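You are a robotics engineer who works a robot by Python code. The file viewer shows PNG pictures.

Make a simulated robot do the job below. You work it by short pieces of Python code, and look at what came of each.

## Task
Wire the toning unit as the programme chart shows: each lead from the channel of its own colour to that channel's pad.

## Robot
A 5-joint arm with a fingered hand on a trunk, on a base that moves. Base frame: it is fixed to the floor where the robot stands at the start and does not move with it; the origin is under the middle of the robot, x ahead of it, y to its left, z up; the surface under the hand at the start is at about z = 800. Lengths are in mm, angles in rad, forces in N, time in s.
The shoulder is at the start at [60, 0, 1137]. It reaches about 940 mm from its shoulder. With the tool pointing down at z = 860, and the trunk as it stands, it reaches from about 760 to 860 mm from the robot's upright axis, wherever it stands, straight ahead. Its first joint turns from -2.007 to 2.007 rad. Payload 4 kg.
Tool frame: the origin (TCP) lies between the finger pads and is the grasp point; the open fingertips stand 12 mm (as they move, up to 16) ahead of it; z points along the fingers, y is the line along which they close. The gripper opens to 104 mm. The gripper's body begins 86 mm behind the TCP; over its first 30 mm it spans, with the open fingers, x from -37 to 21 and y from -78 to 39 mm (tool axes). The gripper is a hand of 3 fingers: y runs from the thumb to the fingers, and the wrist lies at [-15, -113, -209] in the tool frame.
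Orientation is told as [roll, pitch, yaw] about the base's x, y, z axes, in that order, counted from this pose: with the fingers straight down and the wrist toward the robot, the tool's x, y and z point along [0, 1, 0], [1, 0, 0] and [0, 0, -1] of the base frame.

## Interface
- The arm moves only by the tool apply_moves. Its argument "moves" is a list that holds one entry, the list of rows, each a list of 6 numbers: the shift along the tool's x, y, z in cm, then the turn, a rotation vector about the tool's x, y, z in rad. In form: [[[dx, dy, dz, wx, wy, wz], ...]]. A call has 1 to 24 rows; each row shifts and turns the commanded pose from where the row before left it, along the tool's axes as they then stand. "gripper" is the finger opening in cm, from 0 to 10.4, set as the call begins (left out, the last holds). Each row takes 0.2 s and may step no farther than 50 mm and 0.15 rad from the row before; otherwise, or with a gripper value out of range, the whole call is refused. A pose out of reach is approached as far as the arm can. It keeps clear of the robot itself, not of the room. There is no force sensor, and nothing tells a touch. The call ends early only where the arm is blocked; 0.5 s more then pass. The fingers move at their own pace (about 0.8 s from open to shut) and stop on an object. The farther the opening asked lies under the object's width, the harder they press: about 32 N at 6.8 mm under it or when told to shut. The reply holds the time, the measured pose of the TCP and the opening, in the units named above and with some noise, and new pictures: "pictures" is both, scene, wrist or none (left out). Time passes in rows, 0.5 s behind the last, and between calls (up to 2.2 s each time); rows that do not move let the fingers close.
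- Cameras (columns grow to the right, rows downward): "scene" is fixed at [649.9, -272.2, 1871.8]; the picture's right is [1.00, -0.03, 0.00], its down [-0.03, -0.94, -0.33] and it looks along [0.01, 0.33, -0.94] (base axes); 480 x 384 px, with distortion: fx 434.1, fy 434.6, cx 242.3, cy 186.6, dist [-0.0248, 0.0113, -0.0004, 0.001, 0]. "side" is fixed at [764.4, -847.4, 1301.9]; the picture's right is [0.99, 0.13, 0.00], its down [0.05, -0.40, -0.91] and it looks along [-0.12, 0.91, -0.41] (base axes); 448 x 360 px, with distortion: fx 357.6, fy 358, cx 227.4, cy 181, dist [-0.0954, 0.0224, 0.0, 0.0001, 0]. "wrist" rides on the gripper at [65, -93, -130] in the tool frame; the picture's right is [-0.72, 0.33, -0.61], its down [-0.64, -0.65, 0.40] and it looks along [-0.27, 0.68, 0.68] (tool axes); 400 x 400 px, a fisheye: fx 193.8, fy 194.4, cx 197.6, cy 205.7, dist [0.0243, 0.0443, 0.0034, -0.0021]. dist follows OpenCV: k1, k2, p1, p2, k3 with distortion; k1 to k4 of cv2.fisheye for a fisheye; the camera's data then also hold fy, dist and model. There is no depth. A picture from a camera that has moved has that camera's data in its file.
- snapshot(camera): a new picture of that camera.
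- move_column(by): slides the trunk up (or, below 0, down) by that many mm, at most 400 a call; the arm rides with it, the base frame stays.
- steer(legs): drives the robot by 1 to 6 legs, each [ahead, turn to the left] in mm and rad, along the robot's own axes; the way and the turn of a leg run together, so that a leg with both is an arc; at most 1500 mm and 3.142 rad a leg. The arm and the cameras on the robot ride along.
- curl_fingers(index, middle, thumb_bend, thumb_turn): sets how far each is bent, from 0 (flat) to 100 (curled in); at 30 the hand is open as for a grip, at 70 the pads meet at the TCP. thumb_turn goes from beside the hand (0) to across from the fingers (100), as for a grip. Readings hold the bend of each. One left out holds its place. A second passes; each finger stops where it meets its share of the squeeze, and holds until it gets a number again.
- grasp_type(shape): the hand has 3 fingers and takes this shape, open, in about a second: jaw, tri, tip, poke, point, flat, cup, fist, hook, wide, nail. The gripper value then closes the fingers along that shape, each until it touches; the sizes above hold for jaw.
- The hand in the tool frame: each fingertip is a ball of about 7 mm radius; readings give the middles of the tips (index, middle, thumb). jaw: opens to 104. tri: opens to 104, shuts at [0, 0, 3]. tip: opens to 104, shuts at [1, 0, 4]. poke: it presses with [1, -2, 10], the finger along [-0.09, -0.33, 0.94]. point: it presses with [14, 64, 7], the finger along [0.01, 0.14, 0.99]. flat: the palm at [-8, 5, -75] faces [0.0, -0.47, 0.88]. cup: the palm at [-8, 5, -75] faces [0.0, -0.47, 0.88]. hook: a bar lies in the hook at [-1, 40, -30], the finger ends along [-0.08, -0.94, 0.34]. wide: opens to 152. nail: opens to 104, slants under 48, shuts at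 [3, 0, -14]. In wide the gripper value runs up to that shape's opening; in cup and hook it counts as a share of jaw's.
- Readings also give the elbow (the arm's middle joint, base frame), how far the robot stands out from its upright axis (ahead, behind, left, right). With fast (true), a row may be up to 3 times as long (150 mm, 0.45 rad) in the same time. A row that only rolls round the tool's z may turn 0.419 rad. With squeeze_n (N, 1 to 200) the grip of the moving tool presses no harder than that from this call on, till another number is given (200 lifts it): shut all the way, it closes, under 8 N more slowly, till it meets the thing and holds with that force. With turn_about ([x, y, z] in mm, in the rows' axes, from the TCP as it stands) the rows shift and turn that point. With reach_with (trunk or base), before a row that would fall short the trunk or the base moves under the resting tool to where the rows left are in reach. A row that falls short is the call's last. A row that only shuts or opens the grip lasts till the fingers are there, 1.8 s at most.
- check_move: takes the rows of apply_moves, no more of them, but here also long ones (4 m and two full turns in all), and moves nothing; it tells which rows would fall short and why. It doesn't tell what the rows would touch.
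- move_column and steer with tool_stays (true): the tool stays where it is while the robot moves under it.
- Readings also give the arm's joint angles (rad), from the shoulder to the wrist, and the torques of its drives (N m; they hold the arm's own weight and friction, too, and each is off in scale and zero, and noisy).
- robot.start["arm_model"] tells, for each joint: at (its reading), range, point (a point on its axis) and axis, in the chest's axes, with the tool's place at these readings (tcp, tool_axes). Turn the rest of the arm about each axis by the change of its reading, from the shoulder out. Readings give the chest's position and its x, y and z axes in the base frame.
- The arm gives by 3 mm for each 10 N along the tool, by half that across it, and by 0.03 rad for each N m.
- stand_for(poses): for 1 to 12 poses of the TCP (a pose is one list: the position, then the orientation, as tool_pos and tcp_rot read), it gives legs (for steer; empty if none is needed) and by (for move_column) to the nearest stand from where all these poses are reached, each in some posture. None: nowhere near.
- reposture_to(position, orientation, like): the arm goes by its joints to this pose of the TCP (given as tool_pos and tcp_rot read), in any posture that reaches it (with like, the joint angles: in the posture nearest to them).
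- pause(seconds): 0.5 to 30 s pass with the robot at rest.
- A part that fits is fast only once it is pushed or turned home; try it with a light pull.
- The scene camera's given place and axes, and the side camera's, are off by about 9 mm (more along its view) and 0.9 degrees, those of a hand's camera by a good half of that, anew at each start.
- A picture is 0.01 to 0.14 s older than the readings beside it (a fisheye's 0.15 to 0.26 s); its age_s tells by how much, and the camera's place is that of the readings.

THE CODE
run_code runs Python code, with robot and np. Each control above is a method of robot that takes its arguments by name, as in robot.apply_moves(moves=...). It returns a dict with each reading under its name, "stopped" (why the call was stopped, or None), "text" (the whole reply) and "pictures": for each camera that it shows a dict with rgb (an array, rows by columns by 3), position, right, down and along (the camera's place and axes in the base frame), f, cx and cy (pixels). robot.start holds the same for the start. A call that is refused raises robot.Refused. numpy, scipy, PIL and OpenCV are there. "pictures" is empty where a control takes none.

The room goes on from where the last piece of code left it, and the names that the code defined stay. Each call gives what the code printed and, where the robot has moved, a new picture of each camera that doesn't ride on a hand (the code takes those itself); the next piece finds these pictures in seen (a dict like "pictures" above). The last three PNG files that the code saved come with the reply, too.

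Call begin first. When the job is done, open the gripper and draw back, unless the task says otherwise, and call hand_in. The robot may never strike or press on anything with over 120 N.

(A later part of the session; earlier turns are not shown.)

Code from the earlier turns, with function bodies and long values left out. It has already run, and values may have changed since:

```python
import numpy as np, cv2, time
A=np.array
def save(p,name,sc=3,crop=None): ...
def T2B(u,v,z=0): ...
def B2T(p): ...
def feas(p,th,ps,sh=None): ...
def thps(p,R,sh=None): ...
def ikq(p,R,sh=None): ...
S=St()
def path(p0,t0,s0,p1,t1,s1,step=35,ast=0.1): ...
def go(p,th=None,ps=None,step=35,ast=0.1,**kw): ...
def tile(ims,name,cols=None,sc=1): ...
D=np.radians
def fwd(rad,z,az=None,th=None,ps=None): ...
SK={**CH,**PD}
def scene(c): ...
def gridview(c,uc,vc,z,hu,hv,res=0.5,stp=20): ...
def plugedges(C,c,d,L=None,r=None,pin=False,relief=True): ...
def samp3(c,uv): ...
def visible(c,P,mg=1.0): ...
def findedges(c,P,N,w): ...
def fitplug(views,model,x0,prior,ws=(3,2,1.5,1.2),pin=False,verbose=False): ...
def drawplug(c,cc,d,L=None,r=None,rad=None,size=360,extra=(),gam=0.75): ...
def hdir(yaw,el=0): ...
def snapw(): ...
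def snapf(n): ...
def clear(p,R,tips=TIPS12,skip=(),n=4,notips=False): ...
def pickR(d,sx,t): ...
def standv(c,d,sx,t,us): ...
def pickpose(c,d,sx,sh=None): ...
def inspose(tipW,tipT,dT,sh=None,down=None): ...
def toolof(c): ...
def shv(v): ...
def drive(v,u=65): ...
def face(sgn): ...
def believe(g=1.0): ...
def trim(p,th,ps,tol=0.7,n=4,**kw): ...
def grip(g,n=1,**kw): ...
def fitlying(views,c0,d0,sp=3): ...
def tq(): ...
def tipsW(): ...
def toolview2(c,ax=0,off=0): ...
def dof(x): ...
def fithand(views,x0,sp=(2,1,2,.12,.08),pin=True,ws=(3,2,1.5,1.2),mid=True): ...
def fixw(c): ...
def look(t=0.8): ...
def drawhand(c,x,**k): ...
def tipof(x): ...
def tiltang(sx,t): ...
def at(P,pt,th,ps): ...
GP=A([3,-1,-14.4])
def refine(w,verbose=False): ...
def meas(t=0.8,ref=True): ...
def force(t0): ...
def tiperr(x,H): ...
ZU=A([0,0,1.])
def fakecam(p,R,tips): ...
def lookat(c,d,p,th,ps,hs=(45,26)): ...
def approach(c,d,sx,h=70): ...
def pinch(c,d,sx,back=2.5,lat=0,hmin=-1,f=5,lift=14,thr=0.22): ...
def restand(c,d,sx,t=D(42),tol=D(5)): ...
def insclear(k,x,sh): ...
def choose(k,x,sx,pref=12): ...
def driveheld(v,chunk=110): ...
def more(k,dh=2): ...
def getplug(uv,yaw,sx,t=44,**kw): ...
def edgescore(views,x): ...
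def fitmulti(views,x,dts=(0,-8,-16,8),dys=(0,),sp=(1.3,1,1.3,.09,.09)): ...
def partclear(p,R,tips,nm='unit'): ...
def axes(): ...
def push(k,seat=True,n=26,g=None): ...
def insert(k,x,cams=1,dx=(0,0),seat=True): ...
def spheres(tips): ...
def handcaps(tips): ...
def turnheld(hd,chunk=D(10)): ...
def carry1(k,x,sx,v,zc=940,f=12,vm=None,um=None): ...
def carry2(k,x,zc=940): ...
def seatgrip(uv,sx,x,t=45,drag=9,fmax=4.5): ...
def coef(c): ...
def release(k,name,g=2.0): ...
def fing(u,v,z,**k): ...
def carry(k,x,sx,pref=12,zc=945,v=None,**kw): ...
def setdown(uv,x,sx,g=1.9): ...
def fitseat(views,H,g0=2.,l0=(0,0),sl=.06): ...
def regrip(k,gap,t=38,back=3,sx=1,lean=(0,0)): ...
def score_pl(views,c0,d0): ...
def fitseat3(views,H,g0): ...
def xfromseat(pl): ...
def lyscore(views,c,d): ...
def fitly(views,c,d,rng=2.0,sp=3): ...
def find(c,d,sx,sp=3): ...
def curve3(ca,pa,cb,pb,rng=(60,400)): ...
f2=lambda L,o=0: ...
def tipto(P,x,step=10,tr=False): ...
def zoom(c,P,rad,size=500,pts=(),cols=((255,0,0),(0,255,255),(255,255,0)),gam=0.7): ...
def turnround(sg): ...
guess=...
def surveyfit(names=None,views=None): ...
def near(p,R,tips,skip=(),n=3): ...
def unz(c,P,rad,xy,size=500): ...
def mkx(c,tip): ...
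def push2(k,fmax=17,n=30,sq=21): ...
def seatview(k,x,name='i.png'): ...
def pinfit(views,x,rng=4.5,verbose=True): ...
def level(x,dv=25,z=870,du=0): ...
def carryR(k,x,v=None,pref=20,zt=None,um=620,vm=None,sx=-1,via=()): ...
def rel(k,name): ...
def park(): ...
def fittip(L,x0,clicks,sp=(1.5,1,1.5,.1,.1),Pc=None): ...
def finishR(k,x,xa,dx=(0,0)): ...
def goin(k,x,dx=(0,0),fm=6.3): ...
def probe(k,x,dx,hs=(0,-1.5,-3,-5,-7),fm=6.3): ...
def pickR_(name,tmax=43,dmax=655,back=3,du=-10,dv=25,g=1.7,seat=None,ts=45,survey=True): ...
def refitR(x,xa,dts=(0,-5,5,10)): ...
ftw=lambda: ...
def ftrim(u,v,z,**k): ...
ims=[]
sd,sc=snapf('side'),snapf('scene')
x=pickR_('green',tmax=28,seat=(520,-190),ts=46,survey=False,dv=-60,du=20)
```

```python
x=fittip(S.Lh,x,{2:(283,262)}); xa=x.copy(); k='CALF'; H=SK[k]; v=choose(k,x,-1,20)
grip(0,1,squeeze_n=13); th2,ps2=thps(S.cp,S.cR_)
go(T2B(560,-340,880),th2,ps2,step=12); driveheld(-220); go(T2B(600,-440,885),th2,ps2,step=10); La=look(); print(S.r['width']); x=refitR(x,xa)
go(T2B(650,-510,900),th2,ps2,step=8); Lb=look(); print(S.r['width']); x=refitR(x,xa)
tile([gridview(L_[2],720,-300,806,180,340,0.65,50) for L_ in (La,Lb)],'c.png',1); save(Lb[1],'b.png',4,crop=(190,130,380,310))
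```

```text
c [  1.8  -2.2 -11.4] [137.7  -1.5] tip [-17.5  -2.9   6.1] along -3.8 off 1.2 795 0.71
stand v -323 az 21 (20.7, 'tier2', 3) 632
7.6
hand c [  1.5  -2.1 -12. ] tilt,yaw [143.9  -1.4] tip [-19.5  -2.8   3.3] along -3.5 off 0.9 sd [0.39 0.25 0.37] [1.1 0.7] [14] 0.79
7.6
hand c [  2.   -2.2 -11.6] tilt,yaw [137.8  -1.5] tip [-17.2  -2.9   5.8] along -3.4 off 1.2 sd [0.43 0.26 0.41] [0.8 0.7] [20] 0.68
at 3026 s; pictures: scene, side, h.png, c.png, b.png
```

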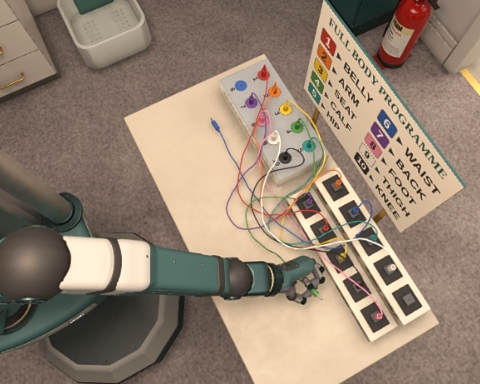

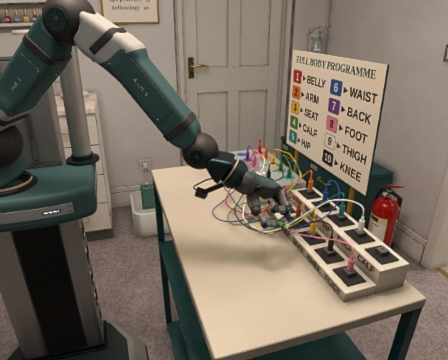

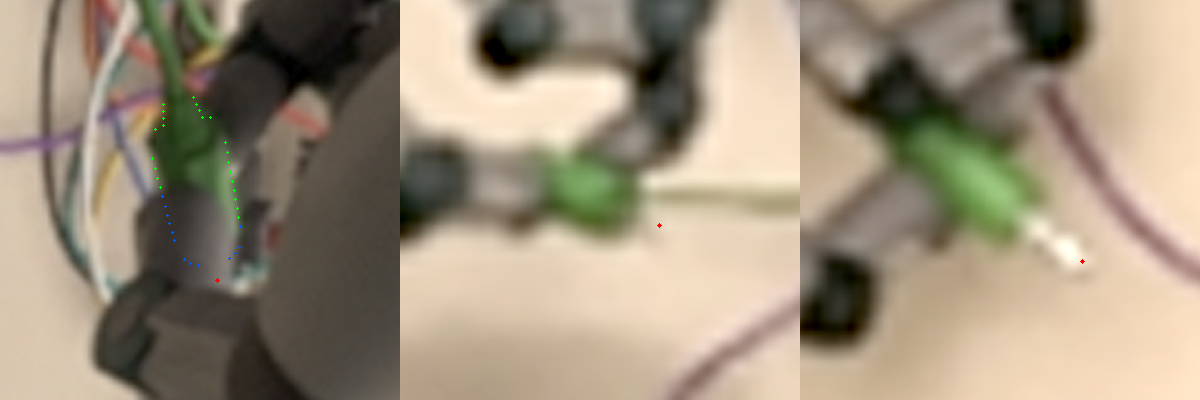

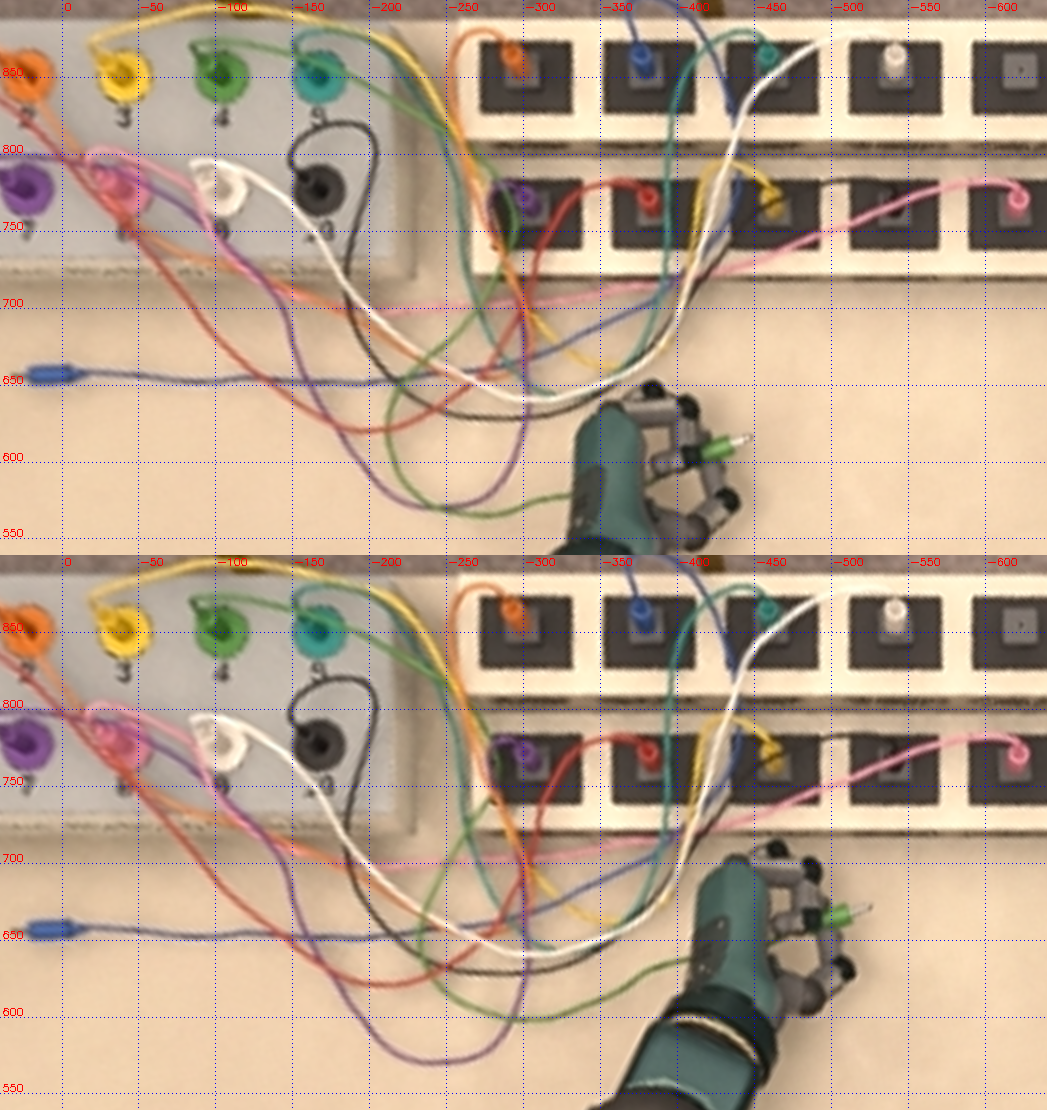

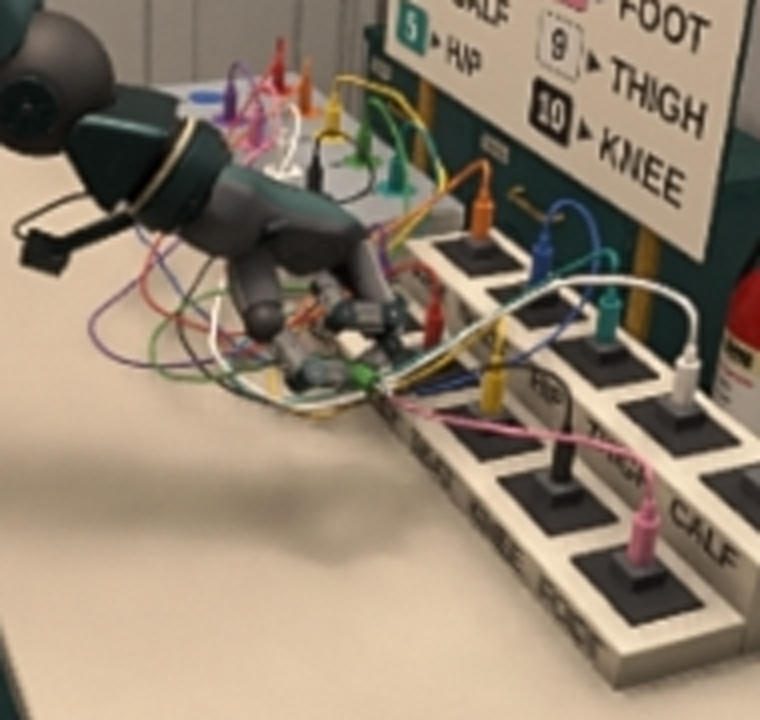

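```python
driveheld(v); out=[]
for P in (T2B(670,-560,935),T2B(720,-600,965),T2B(775,-620,975)):
    print(clear(P,feas(P,th2,ps2),A(S.r['fingertips']),n=2)); go(P,th2,ps2,step=7); L_=look(.6); x=refitR(x,xa); print(S.r['width']); out.append(L_)
    if S.r['width']<6 or abs(x[3]-xa[3])>D(14): break
tile([gridview(L_[2],740,-350,806,160,340,0.65,50) for L_ in out[-2:]],'c.png',1); save(out[-1][1],'b.png',4,crop=(190,130,380,310))
```

```text
[(83.4, 'plugKNEE', 1), (99.8, 'plugSEAT', 2)]
hand c [  2.1  -2.3 -11.6] tilt,yaw [137.6  -1.4] tip [-17.1  -2.9   5.9] along -3.4 off 1.2 sd [0.45 0.27 0.42] [0.8 0.7] [21] 0.58
7.6
[(93.8, 'plugKNEE', 1), (96.0, 'plugFOOT', 0)]
hand c [  2.1  -2.2 -11.7] tilt,yaw [137.6  -1.5] tip [-17.1  -2.9   5.9] along -3.4 off 1.1 sd [0.45 0.26 0.42] [0.8 0.7] [20] 0.4
7.6
[(84.9, 'plugTHIGH', 2), (97.3, 'plugFOOT', 3)]
hand c [  2.   -2.2 -11.7] tilt,yaw [137.4  -1.5] tip [-17.1  -2.9   5.9] along -3.4 off 1.1 sd [0.44 0.26 0.42] [0.8 0.7] [20] 0.35
7.9
at 3037 s; pictures: scene, side, c.png, b.png
```

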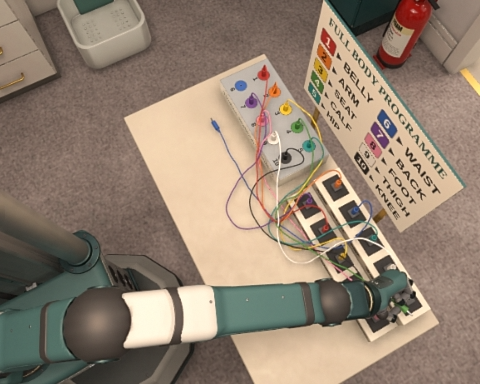

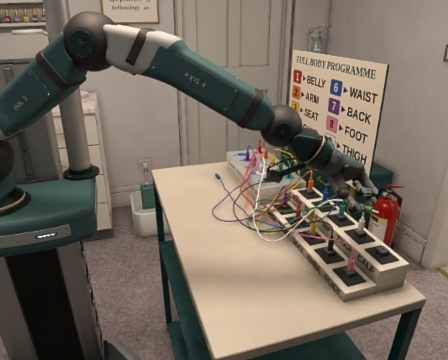

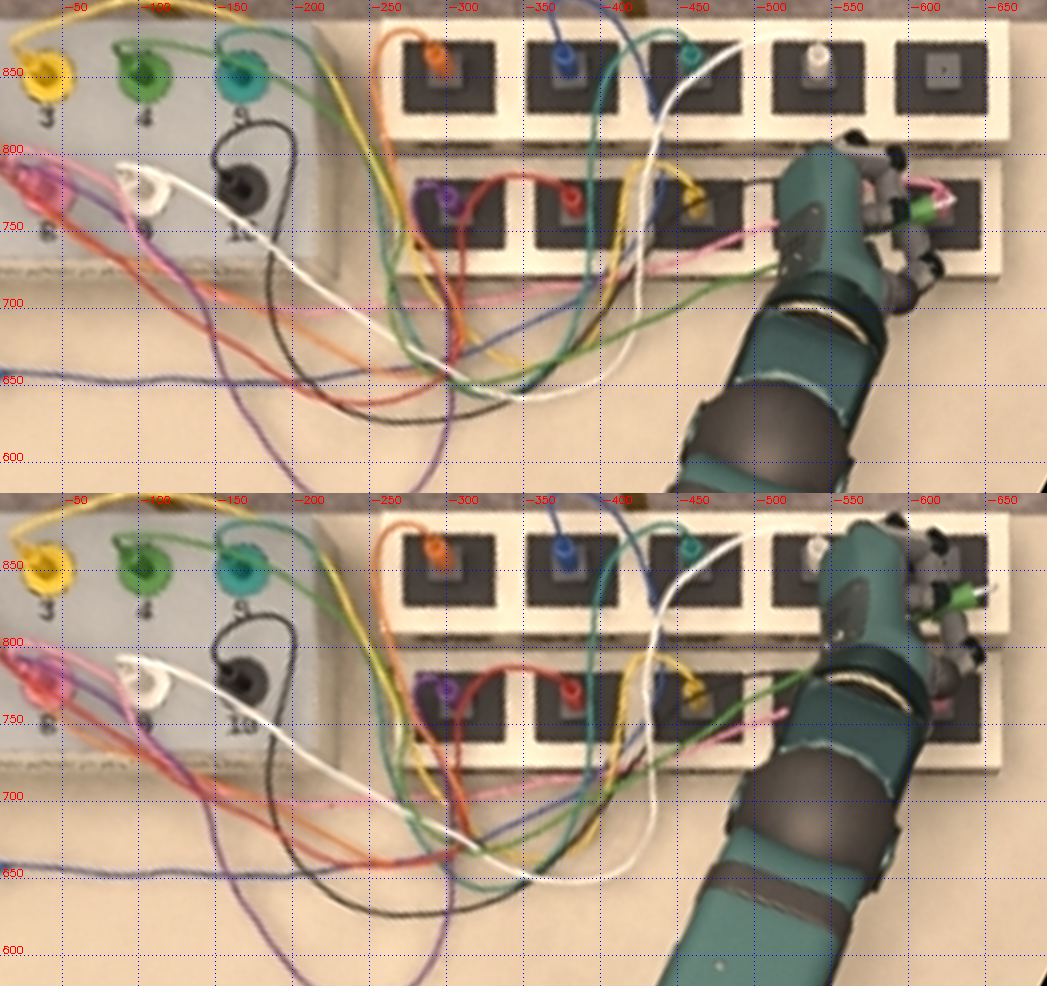

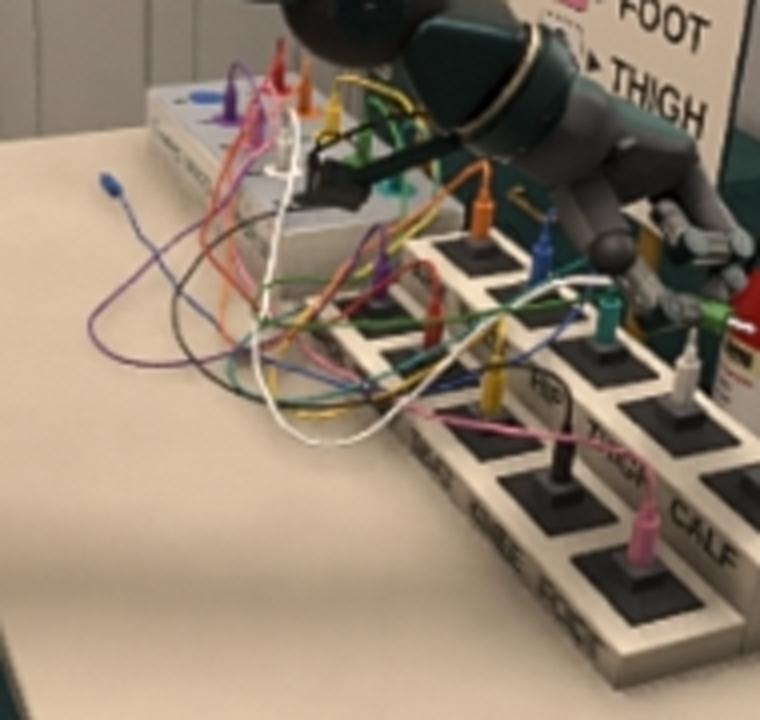

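```python
out=[]
for P in (T2B(800,-645,968),T2B(822,-668,962)):
    print(clear(P,feas(P,th2,ps2),A(S.r['fingertips']),n=2)); go(P,th2,ps2,step=6); L_=look(.6); x=refitR(x,xa); print(S.r['width']); out.append(L_)
    if S.r['width']<6 or abs(x[3]-xa[3])>D(14): break
tile([gridview(L_[2],740,-350,806,160,340,0.65,50) for L_ in out[-1:]],'c.png',1); save(out[-1][1],'b.png',4,crop=(190,130,380,310))
p,R,th,ps=inspose(T2B(800,-612,920),tipof(x),dof(x))
t0_,s0_=thps(S.cp,S.cR_); print([clear(a,b,A(S.r['fingertips']),n=1) for a,b in path(S.cp,t0_,s0_,p,th,ps,30,0.3)])
```

```text
[(87.0, 'plugTHIGH', 2), (93.0, 'CALF', 1)]
hand c [  2.   -2.2 -11.7] tilt,yaw [137.2  -1.5] tip [-17.   -2.9   6. ] along -3.4 off 1.1 sd [0.44 0.27 0.42] [0.8 0.7] [19] 0.32
7.9
[(88.3, 'CALF', 1), (99.5, 'tier2', 0)]
hand c [  2.1  -2.2 -11.9] tilt,yaw [138.1  -1.4] tip [-17.3  -2.8   5.5] along -3.3 off 1.0 sd [0.43 0.26 0.41] [0.9 0.7] [18] 0.39
7.9
[[(87.6, 'CALF', 3)], [(82.4, 'plugFOOT', 4)], [(76.1, 'plugFOOT', 4)], [(72.0, 'plugFOOT', 4)], [(70.2, 'plugFOOT', 4)], [(70.5, 'plugFOOT', 4)], [(67.2, 'plugTHIGH', 4)], [(62.0, 'plugTHIGH', 4)]]
at 3042 s; pictures: scene, side, c.png, b.png
```

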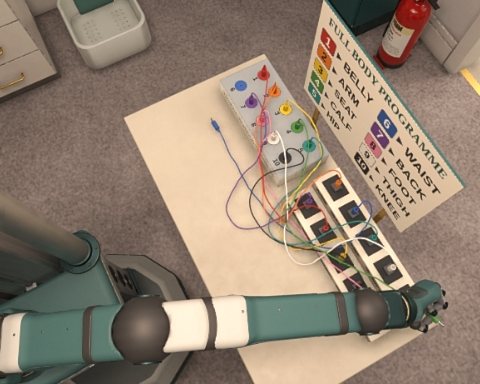

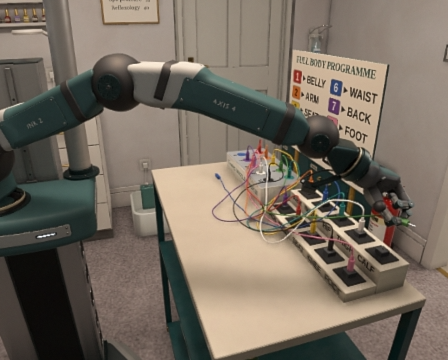

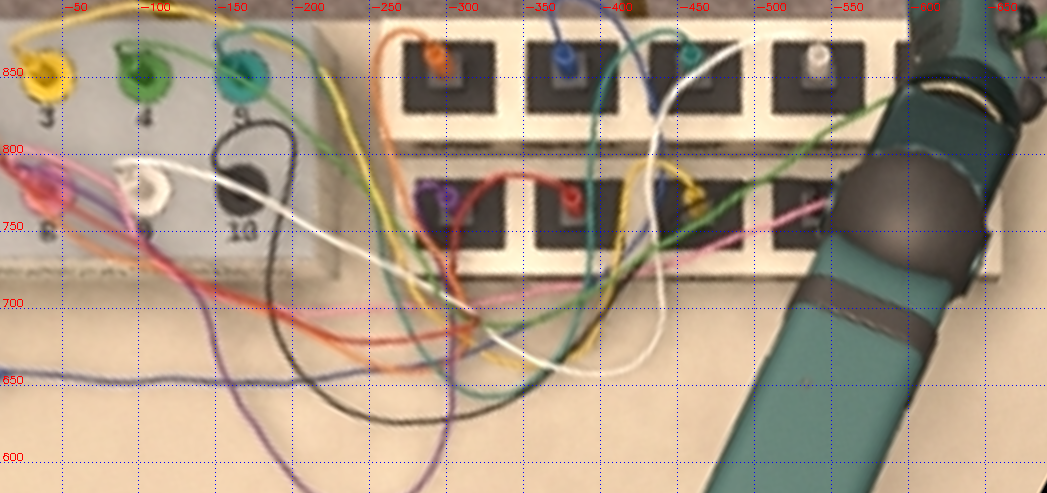

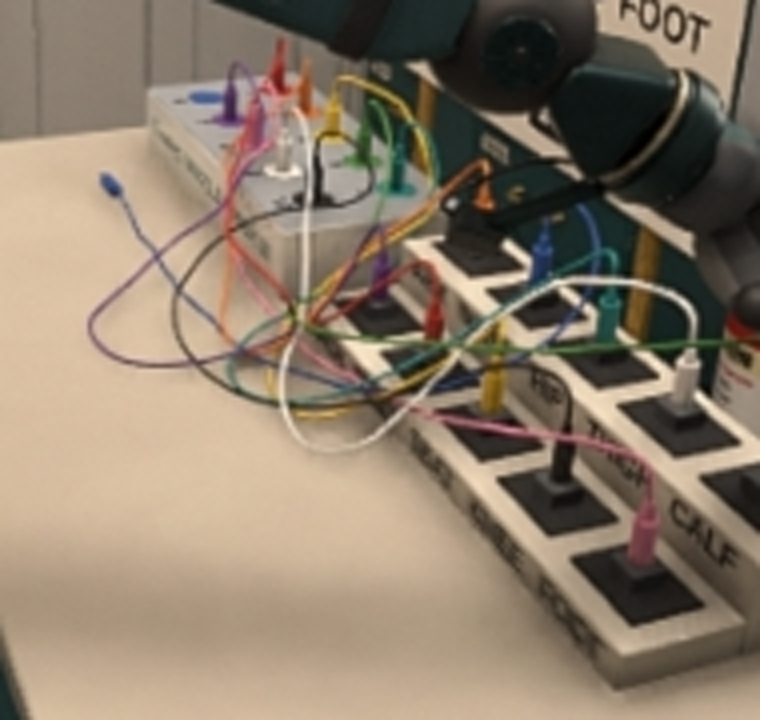

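```python
print(tipto(T2B(800,-612,920),x,8)); meas(); x=refitR(x,xa); print(S.r['width'])
print(tipto(H+25*ZU,x,6)); meas(); believe(.8); x=refitR(x,xa)
print(tipto(H+11*ZU,x,6,True)); Lb=look(.5); x=refitR(x,xa); print(S.r['width'],tiperr(x,H),insclear(k,x,S.sh)[0])
tile([drawhand(c_,x,extra=[H],size=400,rad=None if i%3==0 else 22) for i,c_ in enumerate(Lb)]+[Lb[0]['rgb']],'h.png',4)
save(gridview(Lb[2],740,-350,806,160,340,0.65,50),'c.png',1)
```

```text
[(62.0, 'plugTHIGH', 4), (67.9, 'CALF', 0)]
hand c [  2.6  -2.2 -11.7] tilt,yaw [138.9  -1.5] tip [-17.   -2.9   5.4] along -3.0 off 1.5 sd [0.38 0.26 0.38] [0.8 0.7] [20] 0.58
7.9
[(43.1, 'plugTHIGH', 4), (46.6, 'CALF', 3)]
hand c [  2.8  -2.2 -11.7] tilt,yaw [140.   -1.4] tip [-17.1  -2.8   5. ] along -2.8 off 1.7 sd [0.37 0.25 0.37] [0.8 0.7] [21] 0.6
[-0.273 -0.507  0.319]
hand c [  2.9  -2.2 -11.8] tilt,yaw [140.6  -1.4] tip [-17.2  -2.8   4.7] along -2.6 off 1.8 sd [0.36 0.25 0.37] [0.8 0.7] [20] 0.56
7.9 [-0.4 -0.5 11.4] (19.5, 'tier2', 8)
at 3057 s; pictures: scene, side, h.png, c.png
```

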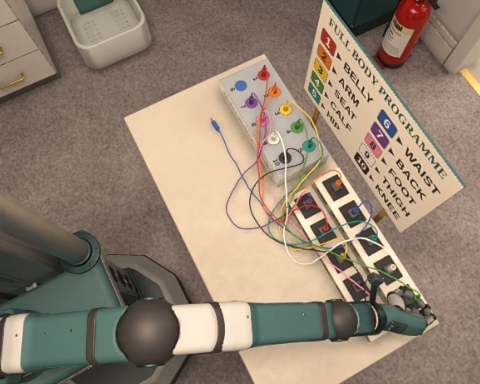

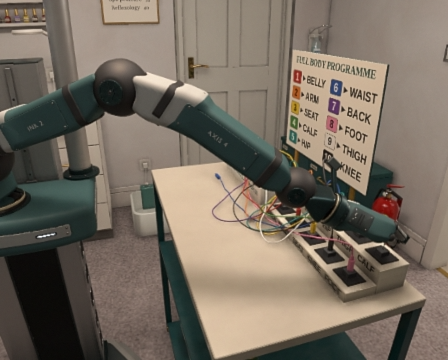

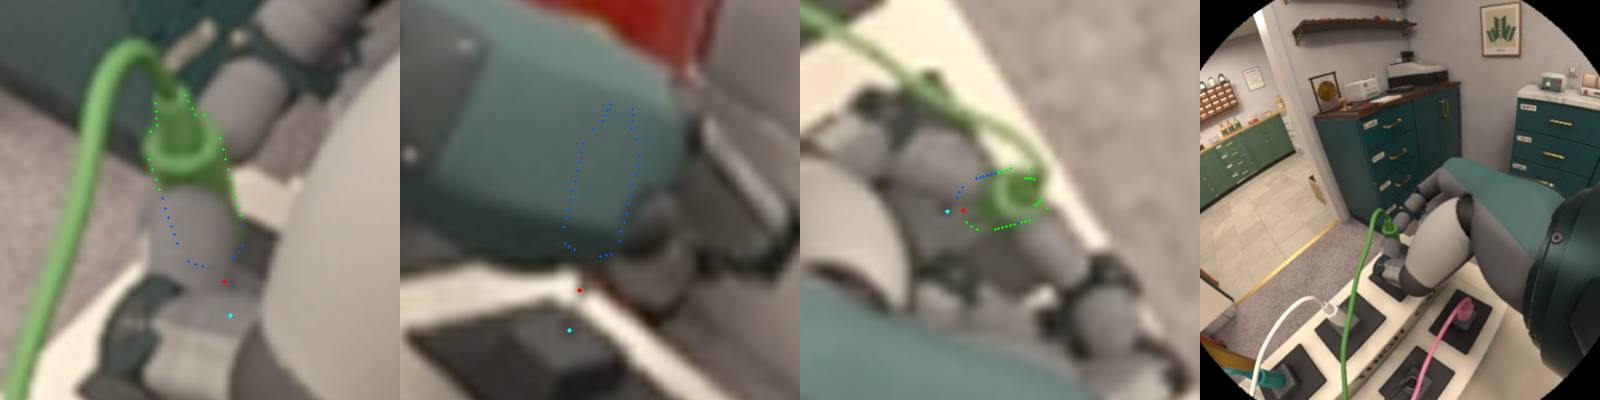

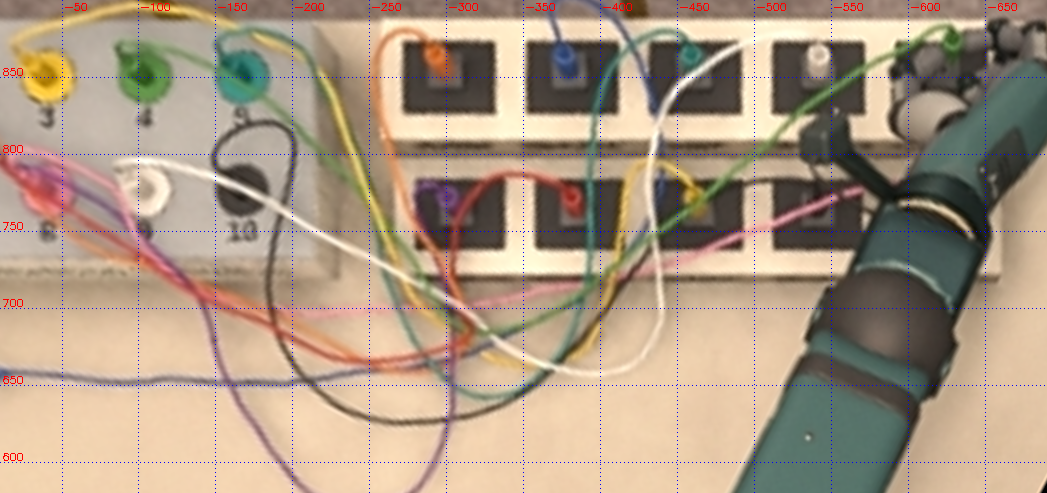

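```python
ok,x=finishR(k,x,xa); print(ok)
if ok: rel(k,'green')
```

```text
hand c [  2.7  -2.1 -11.9] tilt,yaw [141.3  -1.4] tip [-17.6  -2.7   4.3] along -2.1 off 1.6 sd [0.37 0.25 0.36] [0.8 0.7] [22] 0.64
[-0.473  0.628  0.574]
hand c [  3.2  -2.1 -11.5] tilt,yaw [141.4  -1.5] tip [-17.1  -2.8   4.8] along -2.3 off 1.9 sd [0.37 0.25 0.37] [0.8 0.7] [19] 0.75
hover [0.1 0.1 3.1]
0 [-0.3  0.8 -0.1] 6.9 [-1.5  0.9  0.8]
-1.5 [ 0.2  0.2 -0.5] 7.0 [-1.2  0.8  1.6]
-3 [-0.7 -0.3 -2.8] 6.9 [-1.4 -0.6  3.2]
-5 [-1.3  0.3 -6. ] 6.9 [-2.2 -0.   3.1]
-7 [-1.2  0.  -6.4] 6.9 [-3.3  0.1  5.4]
hand c [  4.5  -1.5 -10.4] tilt,yaw [144.2  -0.3] tip [-16.6  -1.7   4.8] along -1.6 off 3.9 sd [0.55 0.55 0.71] [2.3 3. ] [22] 0.67
[-1.   0.1 -6.3] 6.3 [-3.3 -2.   7.8]
[-0.9  0.1 -6.5] 6.6 [-4.1 -2.4  8.9]
[ 0.1  0.2 -8.3] 6.6 [-4.5 -2.5 10.8]
[-1.2  0.9 -8.5] 6.6 [-5.3 -2.5 12.2]
[-1.2  0.9 -8.8] 6.6 [-5.6 -2.4 13.4]
[ -2.6  -0.1 -11.7] 6.5 [-5.3 -1.9  9.6]
[ -2.4   0.3 -12.7] 6.5 [-6.2 -2.2 10.3]
[ -2.5  -0.1 -14.3] 6.6 [-8.2 -2.3 12.8]
[ -2.4  -0.  -14.3] 6.7 [-9.3 -4.  15.3]
[ -2.    0.1 -14.2] 6.8 [-10.1  -4.8  17. ]
[ -1.9   0.1 -14.3] 6.9 [-10.3  -4.7  18.6]
HOME
  gap 1.7 (sd 0.7) lean [0.  3.8] [23, 16] 0.64
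True
eased [-4.9 -7.7  3.6]
open 19.8 [ 0.3 -0.1 -0.3]
way out (8, 3)
  gap 0.7 (sd 0.5) lean [2.7 1.9] [29, 22] 0.69
  gap -0.2 (sd 0.3) lean [-0.1  2.6] [18, 25, 28] 0.68
at 3101 s; pictures: scene, side, i.png, r.png
```

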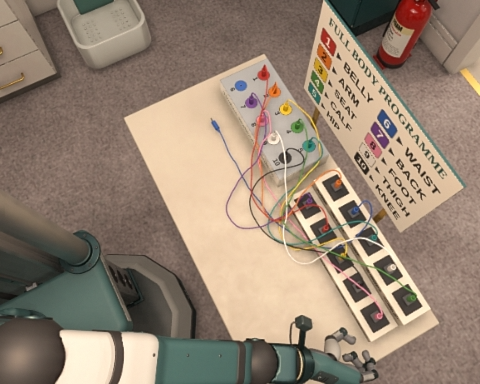

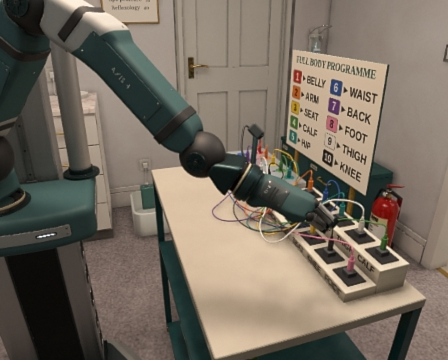

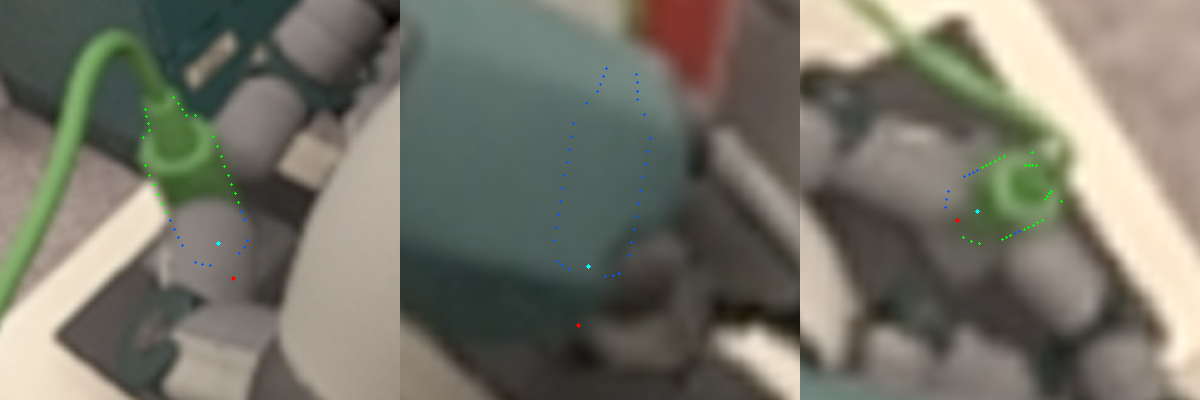

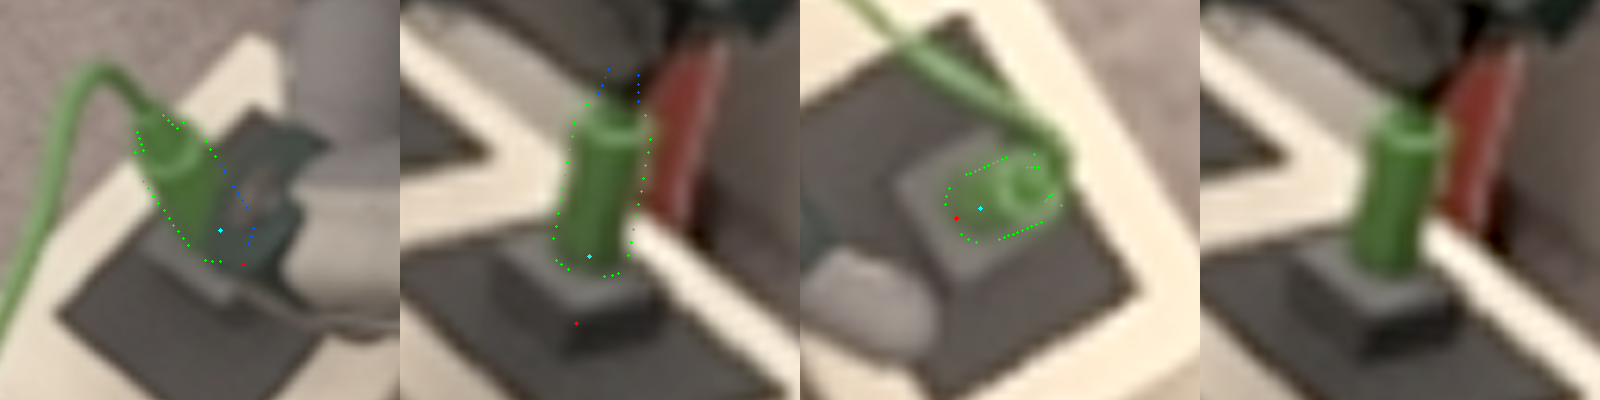

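```python
turnround(1); fwd(480,1030,D(-15)); sd,sc=snapf('side'),snapf('scene')
guess={'blue':(656,6,90)}; LY={}; surveyfit(views=[sd,sc]); save(gridview(sc,700,-270,806,200,420,0.7,50),'c.png',1)
c,d=LY['blue']; s0=B2T(S.sh); tips=A([[3,16,-13.5],[-9,-3.5,-50],[2.5,-19,-15]])
for t in (0,10,20,30,40):
    v=standv(c,d,1,D(t),s0[0]); R=pickR(d,1,D(t)); p=c-R@GP; q,Dd=ikq(p,R,T2B(s0[0],v,s0[2])); print(t,round(v),round(Dd),clear(p-3*d,R,tips,skip=('table',),n=1))
```

```text
blue lying [656.6   6.5 805.8] 92.4 [0.17 0.42 0.26 0.02] [36, 36] 0.34 score 3958
0 -36 484 [(4.8, 'unit', 2)]
10 -182 503 [(4.7, 'unit', 2)]
20 -326 546 [(4.5, 'unit', 2)]
30 -462 605 [(4.4, 'unit', 2)]
40 -587 672 [(4.2, 'unit', 2)]
at 3122 s; pictures: scene, side, c.png
```

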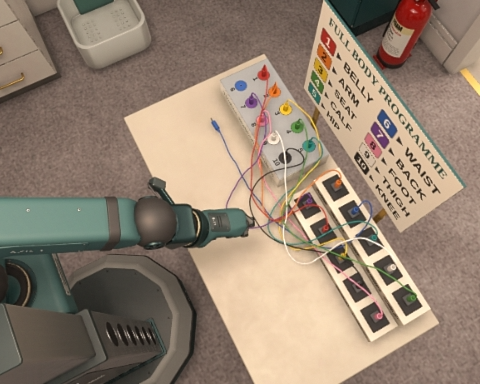

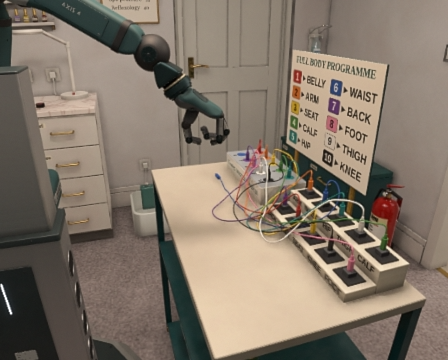

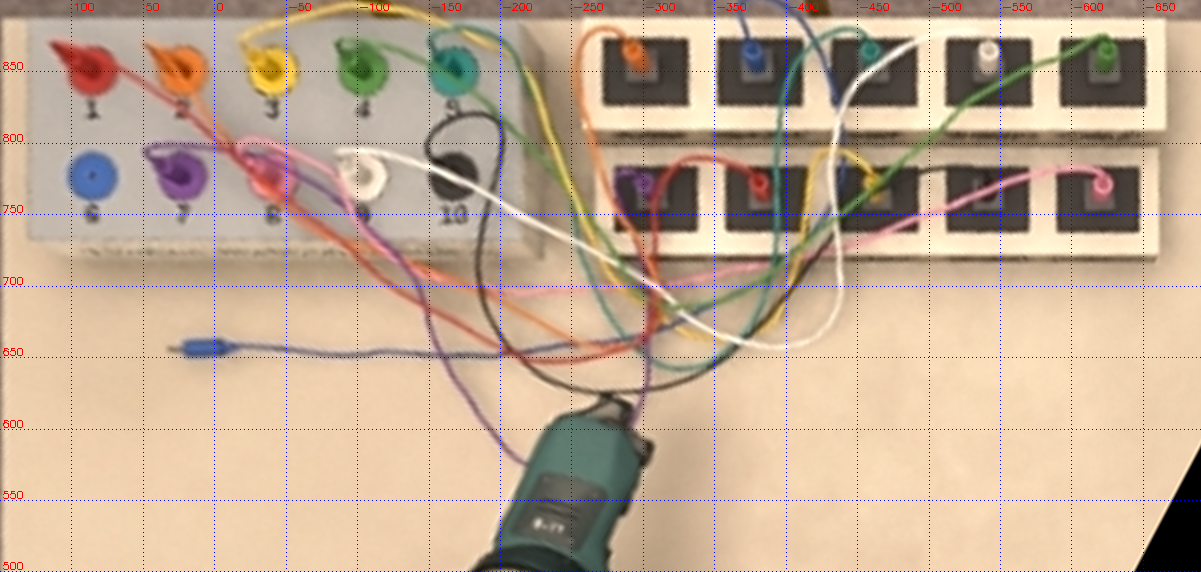

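```python
c1,d1=getplug(guess['blue'][:2],guess['blue'][2],1,t=20)
grip(1.6,2,squeeze_n=5)
pg=c1-3*d1; pg[2]=807; p,R,t=pickpose(pg,d1,1); cl=clear(p,R,A(S.r['fingertips']),skip=('table',),n=1); print(cl); assert cl[0][0]>2.5
x=pinch(c1,d1,1,back=3,lat=0,hmin=-2)
if S.r['width']>6:
    grip(0,1,squeeze_n=10); go(S.cp+22*ZU+T2B(-25,0),step=8); x=seatgrip((600,-5),1,x,t=47,drag=12)
```

```text
lying [656.2   6.6 806.1] 92.4 [0.18 0.11 0.28 0.01] [36, 36] 0.55 score 3415
[(5.0, 'unit', 2)]
tilt 19.7 clear [(5.0, 'unit', 2), (42.4, 'plug7', 2)]
touch -1.0 [ 0.6 -0.3  1.4] [808.2 809.3] [-0.8  0.   4.8]
shut 9.6 [[3.5, 11.1, -14.2], [-8.9, -3.8, -51.0], [3.0, -13.3, -15.6]] [807.2 808.3]
lifted 7.9 [[3.0, 11.2, -13.3], [-8.7, -3.2, -54.3], [2.5, -13.7, -15.4]]
hand c [  5.3  -1.4 -12.1] tilt,yaw [21.1 -1.6] tip [29.6 -2.1 -2.7] along -3.2 off 1.2 sd [0.37 0.45 0.6 ] [3.3 2.3] [28] 0.4 score 1035
814 [813.3 815.2] 7.8 [ 0.3  0.2 -0. ]
811 [809.5 811.4] 7.8 [ 0.5 -0.2 -0.3]
809 [808.4 810.1] 7.9 [0.3 0.2 0.3]
807.5 [808.3 809.1] 7.9 [-0.1 -0.1  0.7]
806 [808.3 808. ] 8.0 [-0.3 -0.8  1.9]
805 [808.4 808. ] 8.0 [-2.2 -2.2  5.5]
hand c [  4.5  -1.6 -12.6] tilt,yaw [38.3 -5.2] tip [24.8 -4.   3.4] along -2.3 off 0.6 sd [0.25 0.46 0.65] [3.4 2.5] [23] 0.4 score 1095
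8.1 [[3.5, 10.2, -14.3], [-9.1, -4.0, -53.5], [2.7, -12.9, -14.6]]
at 3166 s; pictures: scene, side, f.png, p.png, s.png
```

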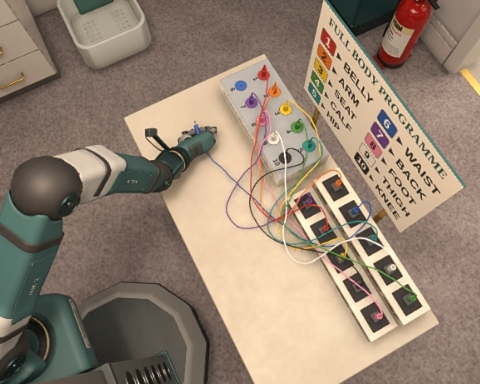

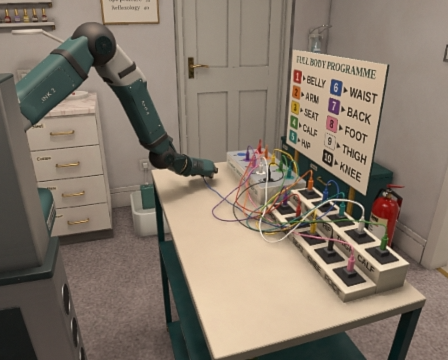

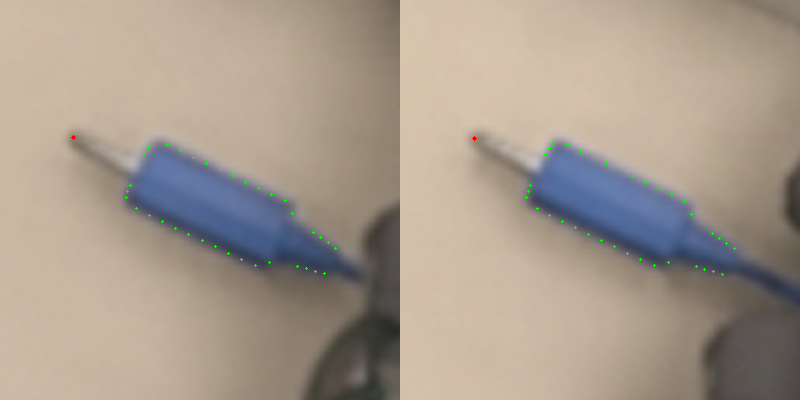

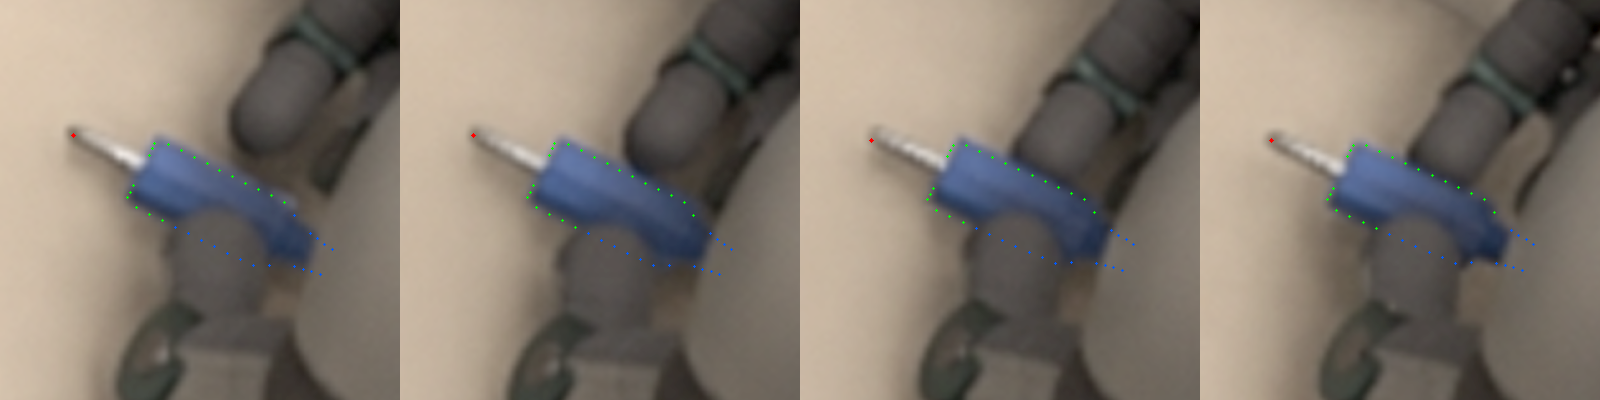

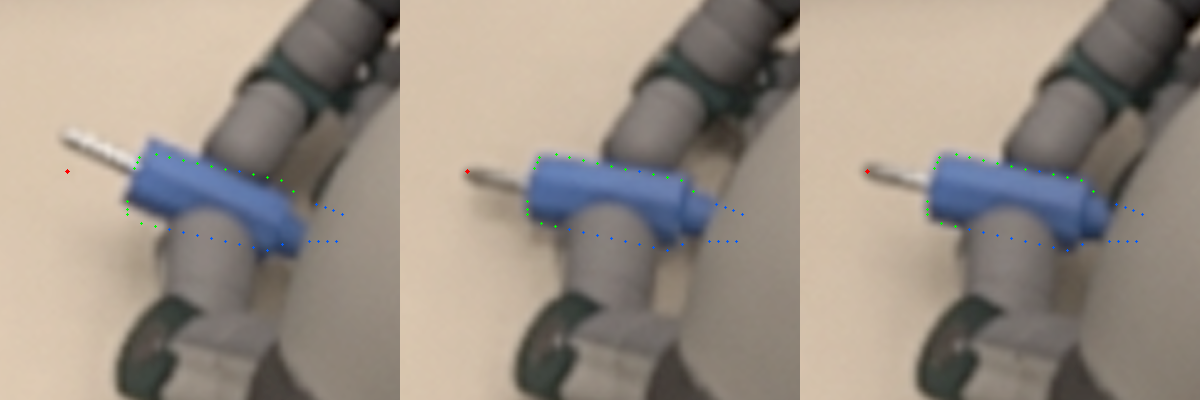

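```python
k=6;H=SK[k]
x=level(x,dv=20,z=870); xa=x.copy(); v=choose(k,x,1,12); grip(0,1,squeeze_n=13); driveheld(v)
th2,ps2=thps(S.cp,S.cR_); out=[]
for P in (T2B(635,45,895),T2B(675,65,915),T2B(710,80,925)):
    print(clear(P,feas(P,th2,ps2),A(S.r['fingertips']),n=2)); go(P,th2,ps2,step=7); L_=look(.6); x=fithand([S.w],x,sp=(.7,.5,.7,.03,.04),ws=(2,1.5,1.2)); print(S.r['width']); out.append(L_)
    if S.r['width']<6 or abs(x[3]-xa[3])>D(14): break
tile([gridview(L_[2],760,-200,806,160,340,0.65,50) for L_ in out[-2:]],'c.png',1); save(out[-1][1],'b.png',4,crop=(190,130,380,310))
```

```text
hand c [  4.5  -1.7 -12.2] tilt,yaw [38.4 -5.5] tip [24.8 -4.2  3.8] along -2.3 off 0.6 sd [0.21 0.38 0.53] [2.  1.4] [27] 0.36
7.0
stand v -94 az 12 (25.1, 'plug7', 4) 527
[(74.8, 'unit', 1), (97.1, 'plug7', 2)]
hand c [  4.6  -1.7 -12.3] tilt,yaw [38.3 -5. ] tip [24.9 -4.   3.7] along -3.4 off 1.4 sd [0.18 0.3  0.43] [1.4 1.1] [23] 0.49
7.4
[(66.5, 'unit', 1), (73.2, 'plug7', 8)]
hand c [  4.6  -1.7 -12.4] tilt,yaw [38.3 -5.3] tip [24.9 -4.1  3.7] along -3.4 off 1.3 sd [0.18 0.3  0.43] [1.4 1.1] [23] 0.28
7.4
[(58.7, 'plug7', 8), (69.9, 'unit', 8)]
hand c [  5.3  -1.5 -12.4] tilt,yaw [37.4 -2.8] tip [25.9 -2.8  3.4] along -2.4 off 0.9 sd [0.17 0.31 0.43] [1.5 1.2] [22] 0.46
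7.4
at 3184 s; pictures: scene, side, h.png, c.png, b.png
```

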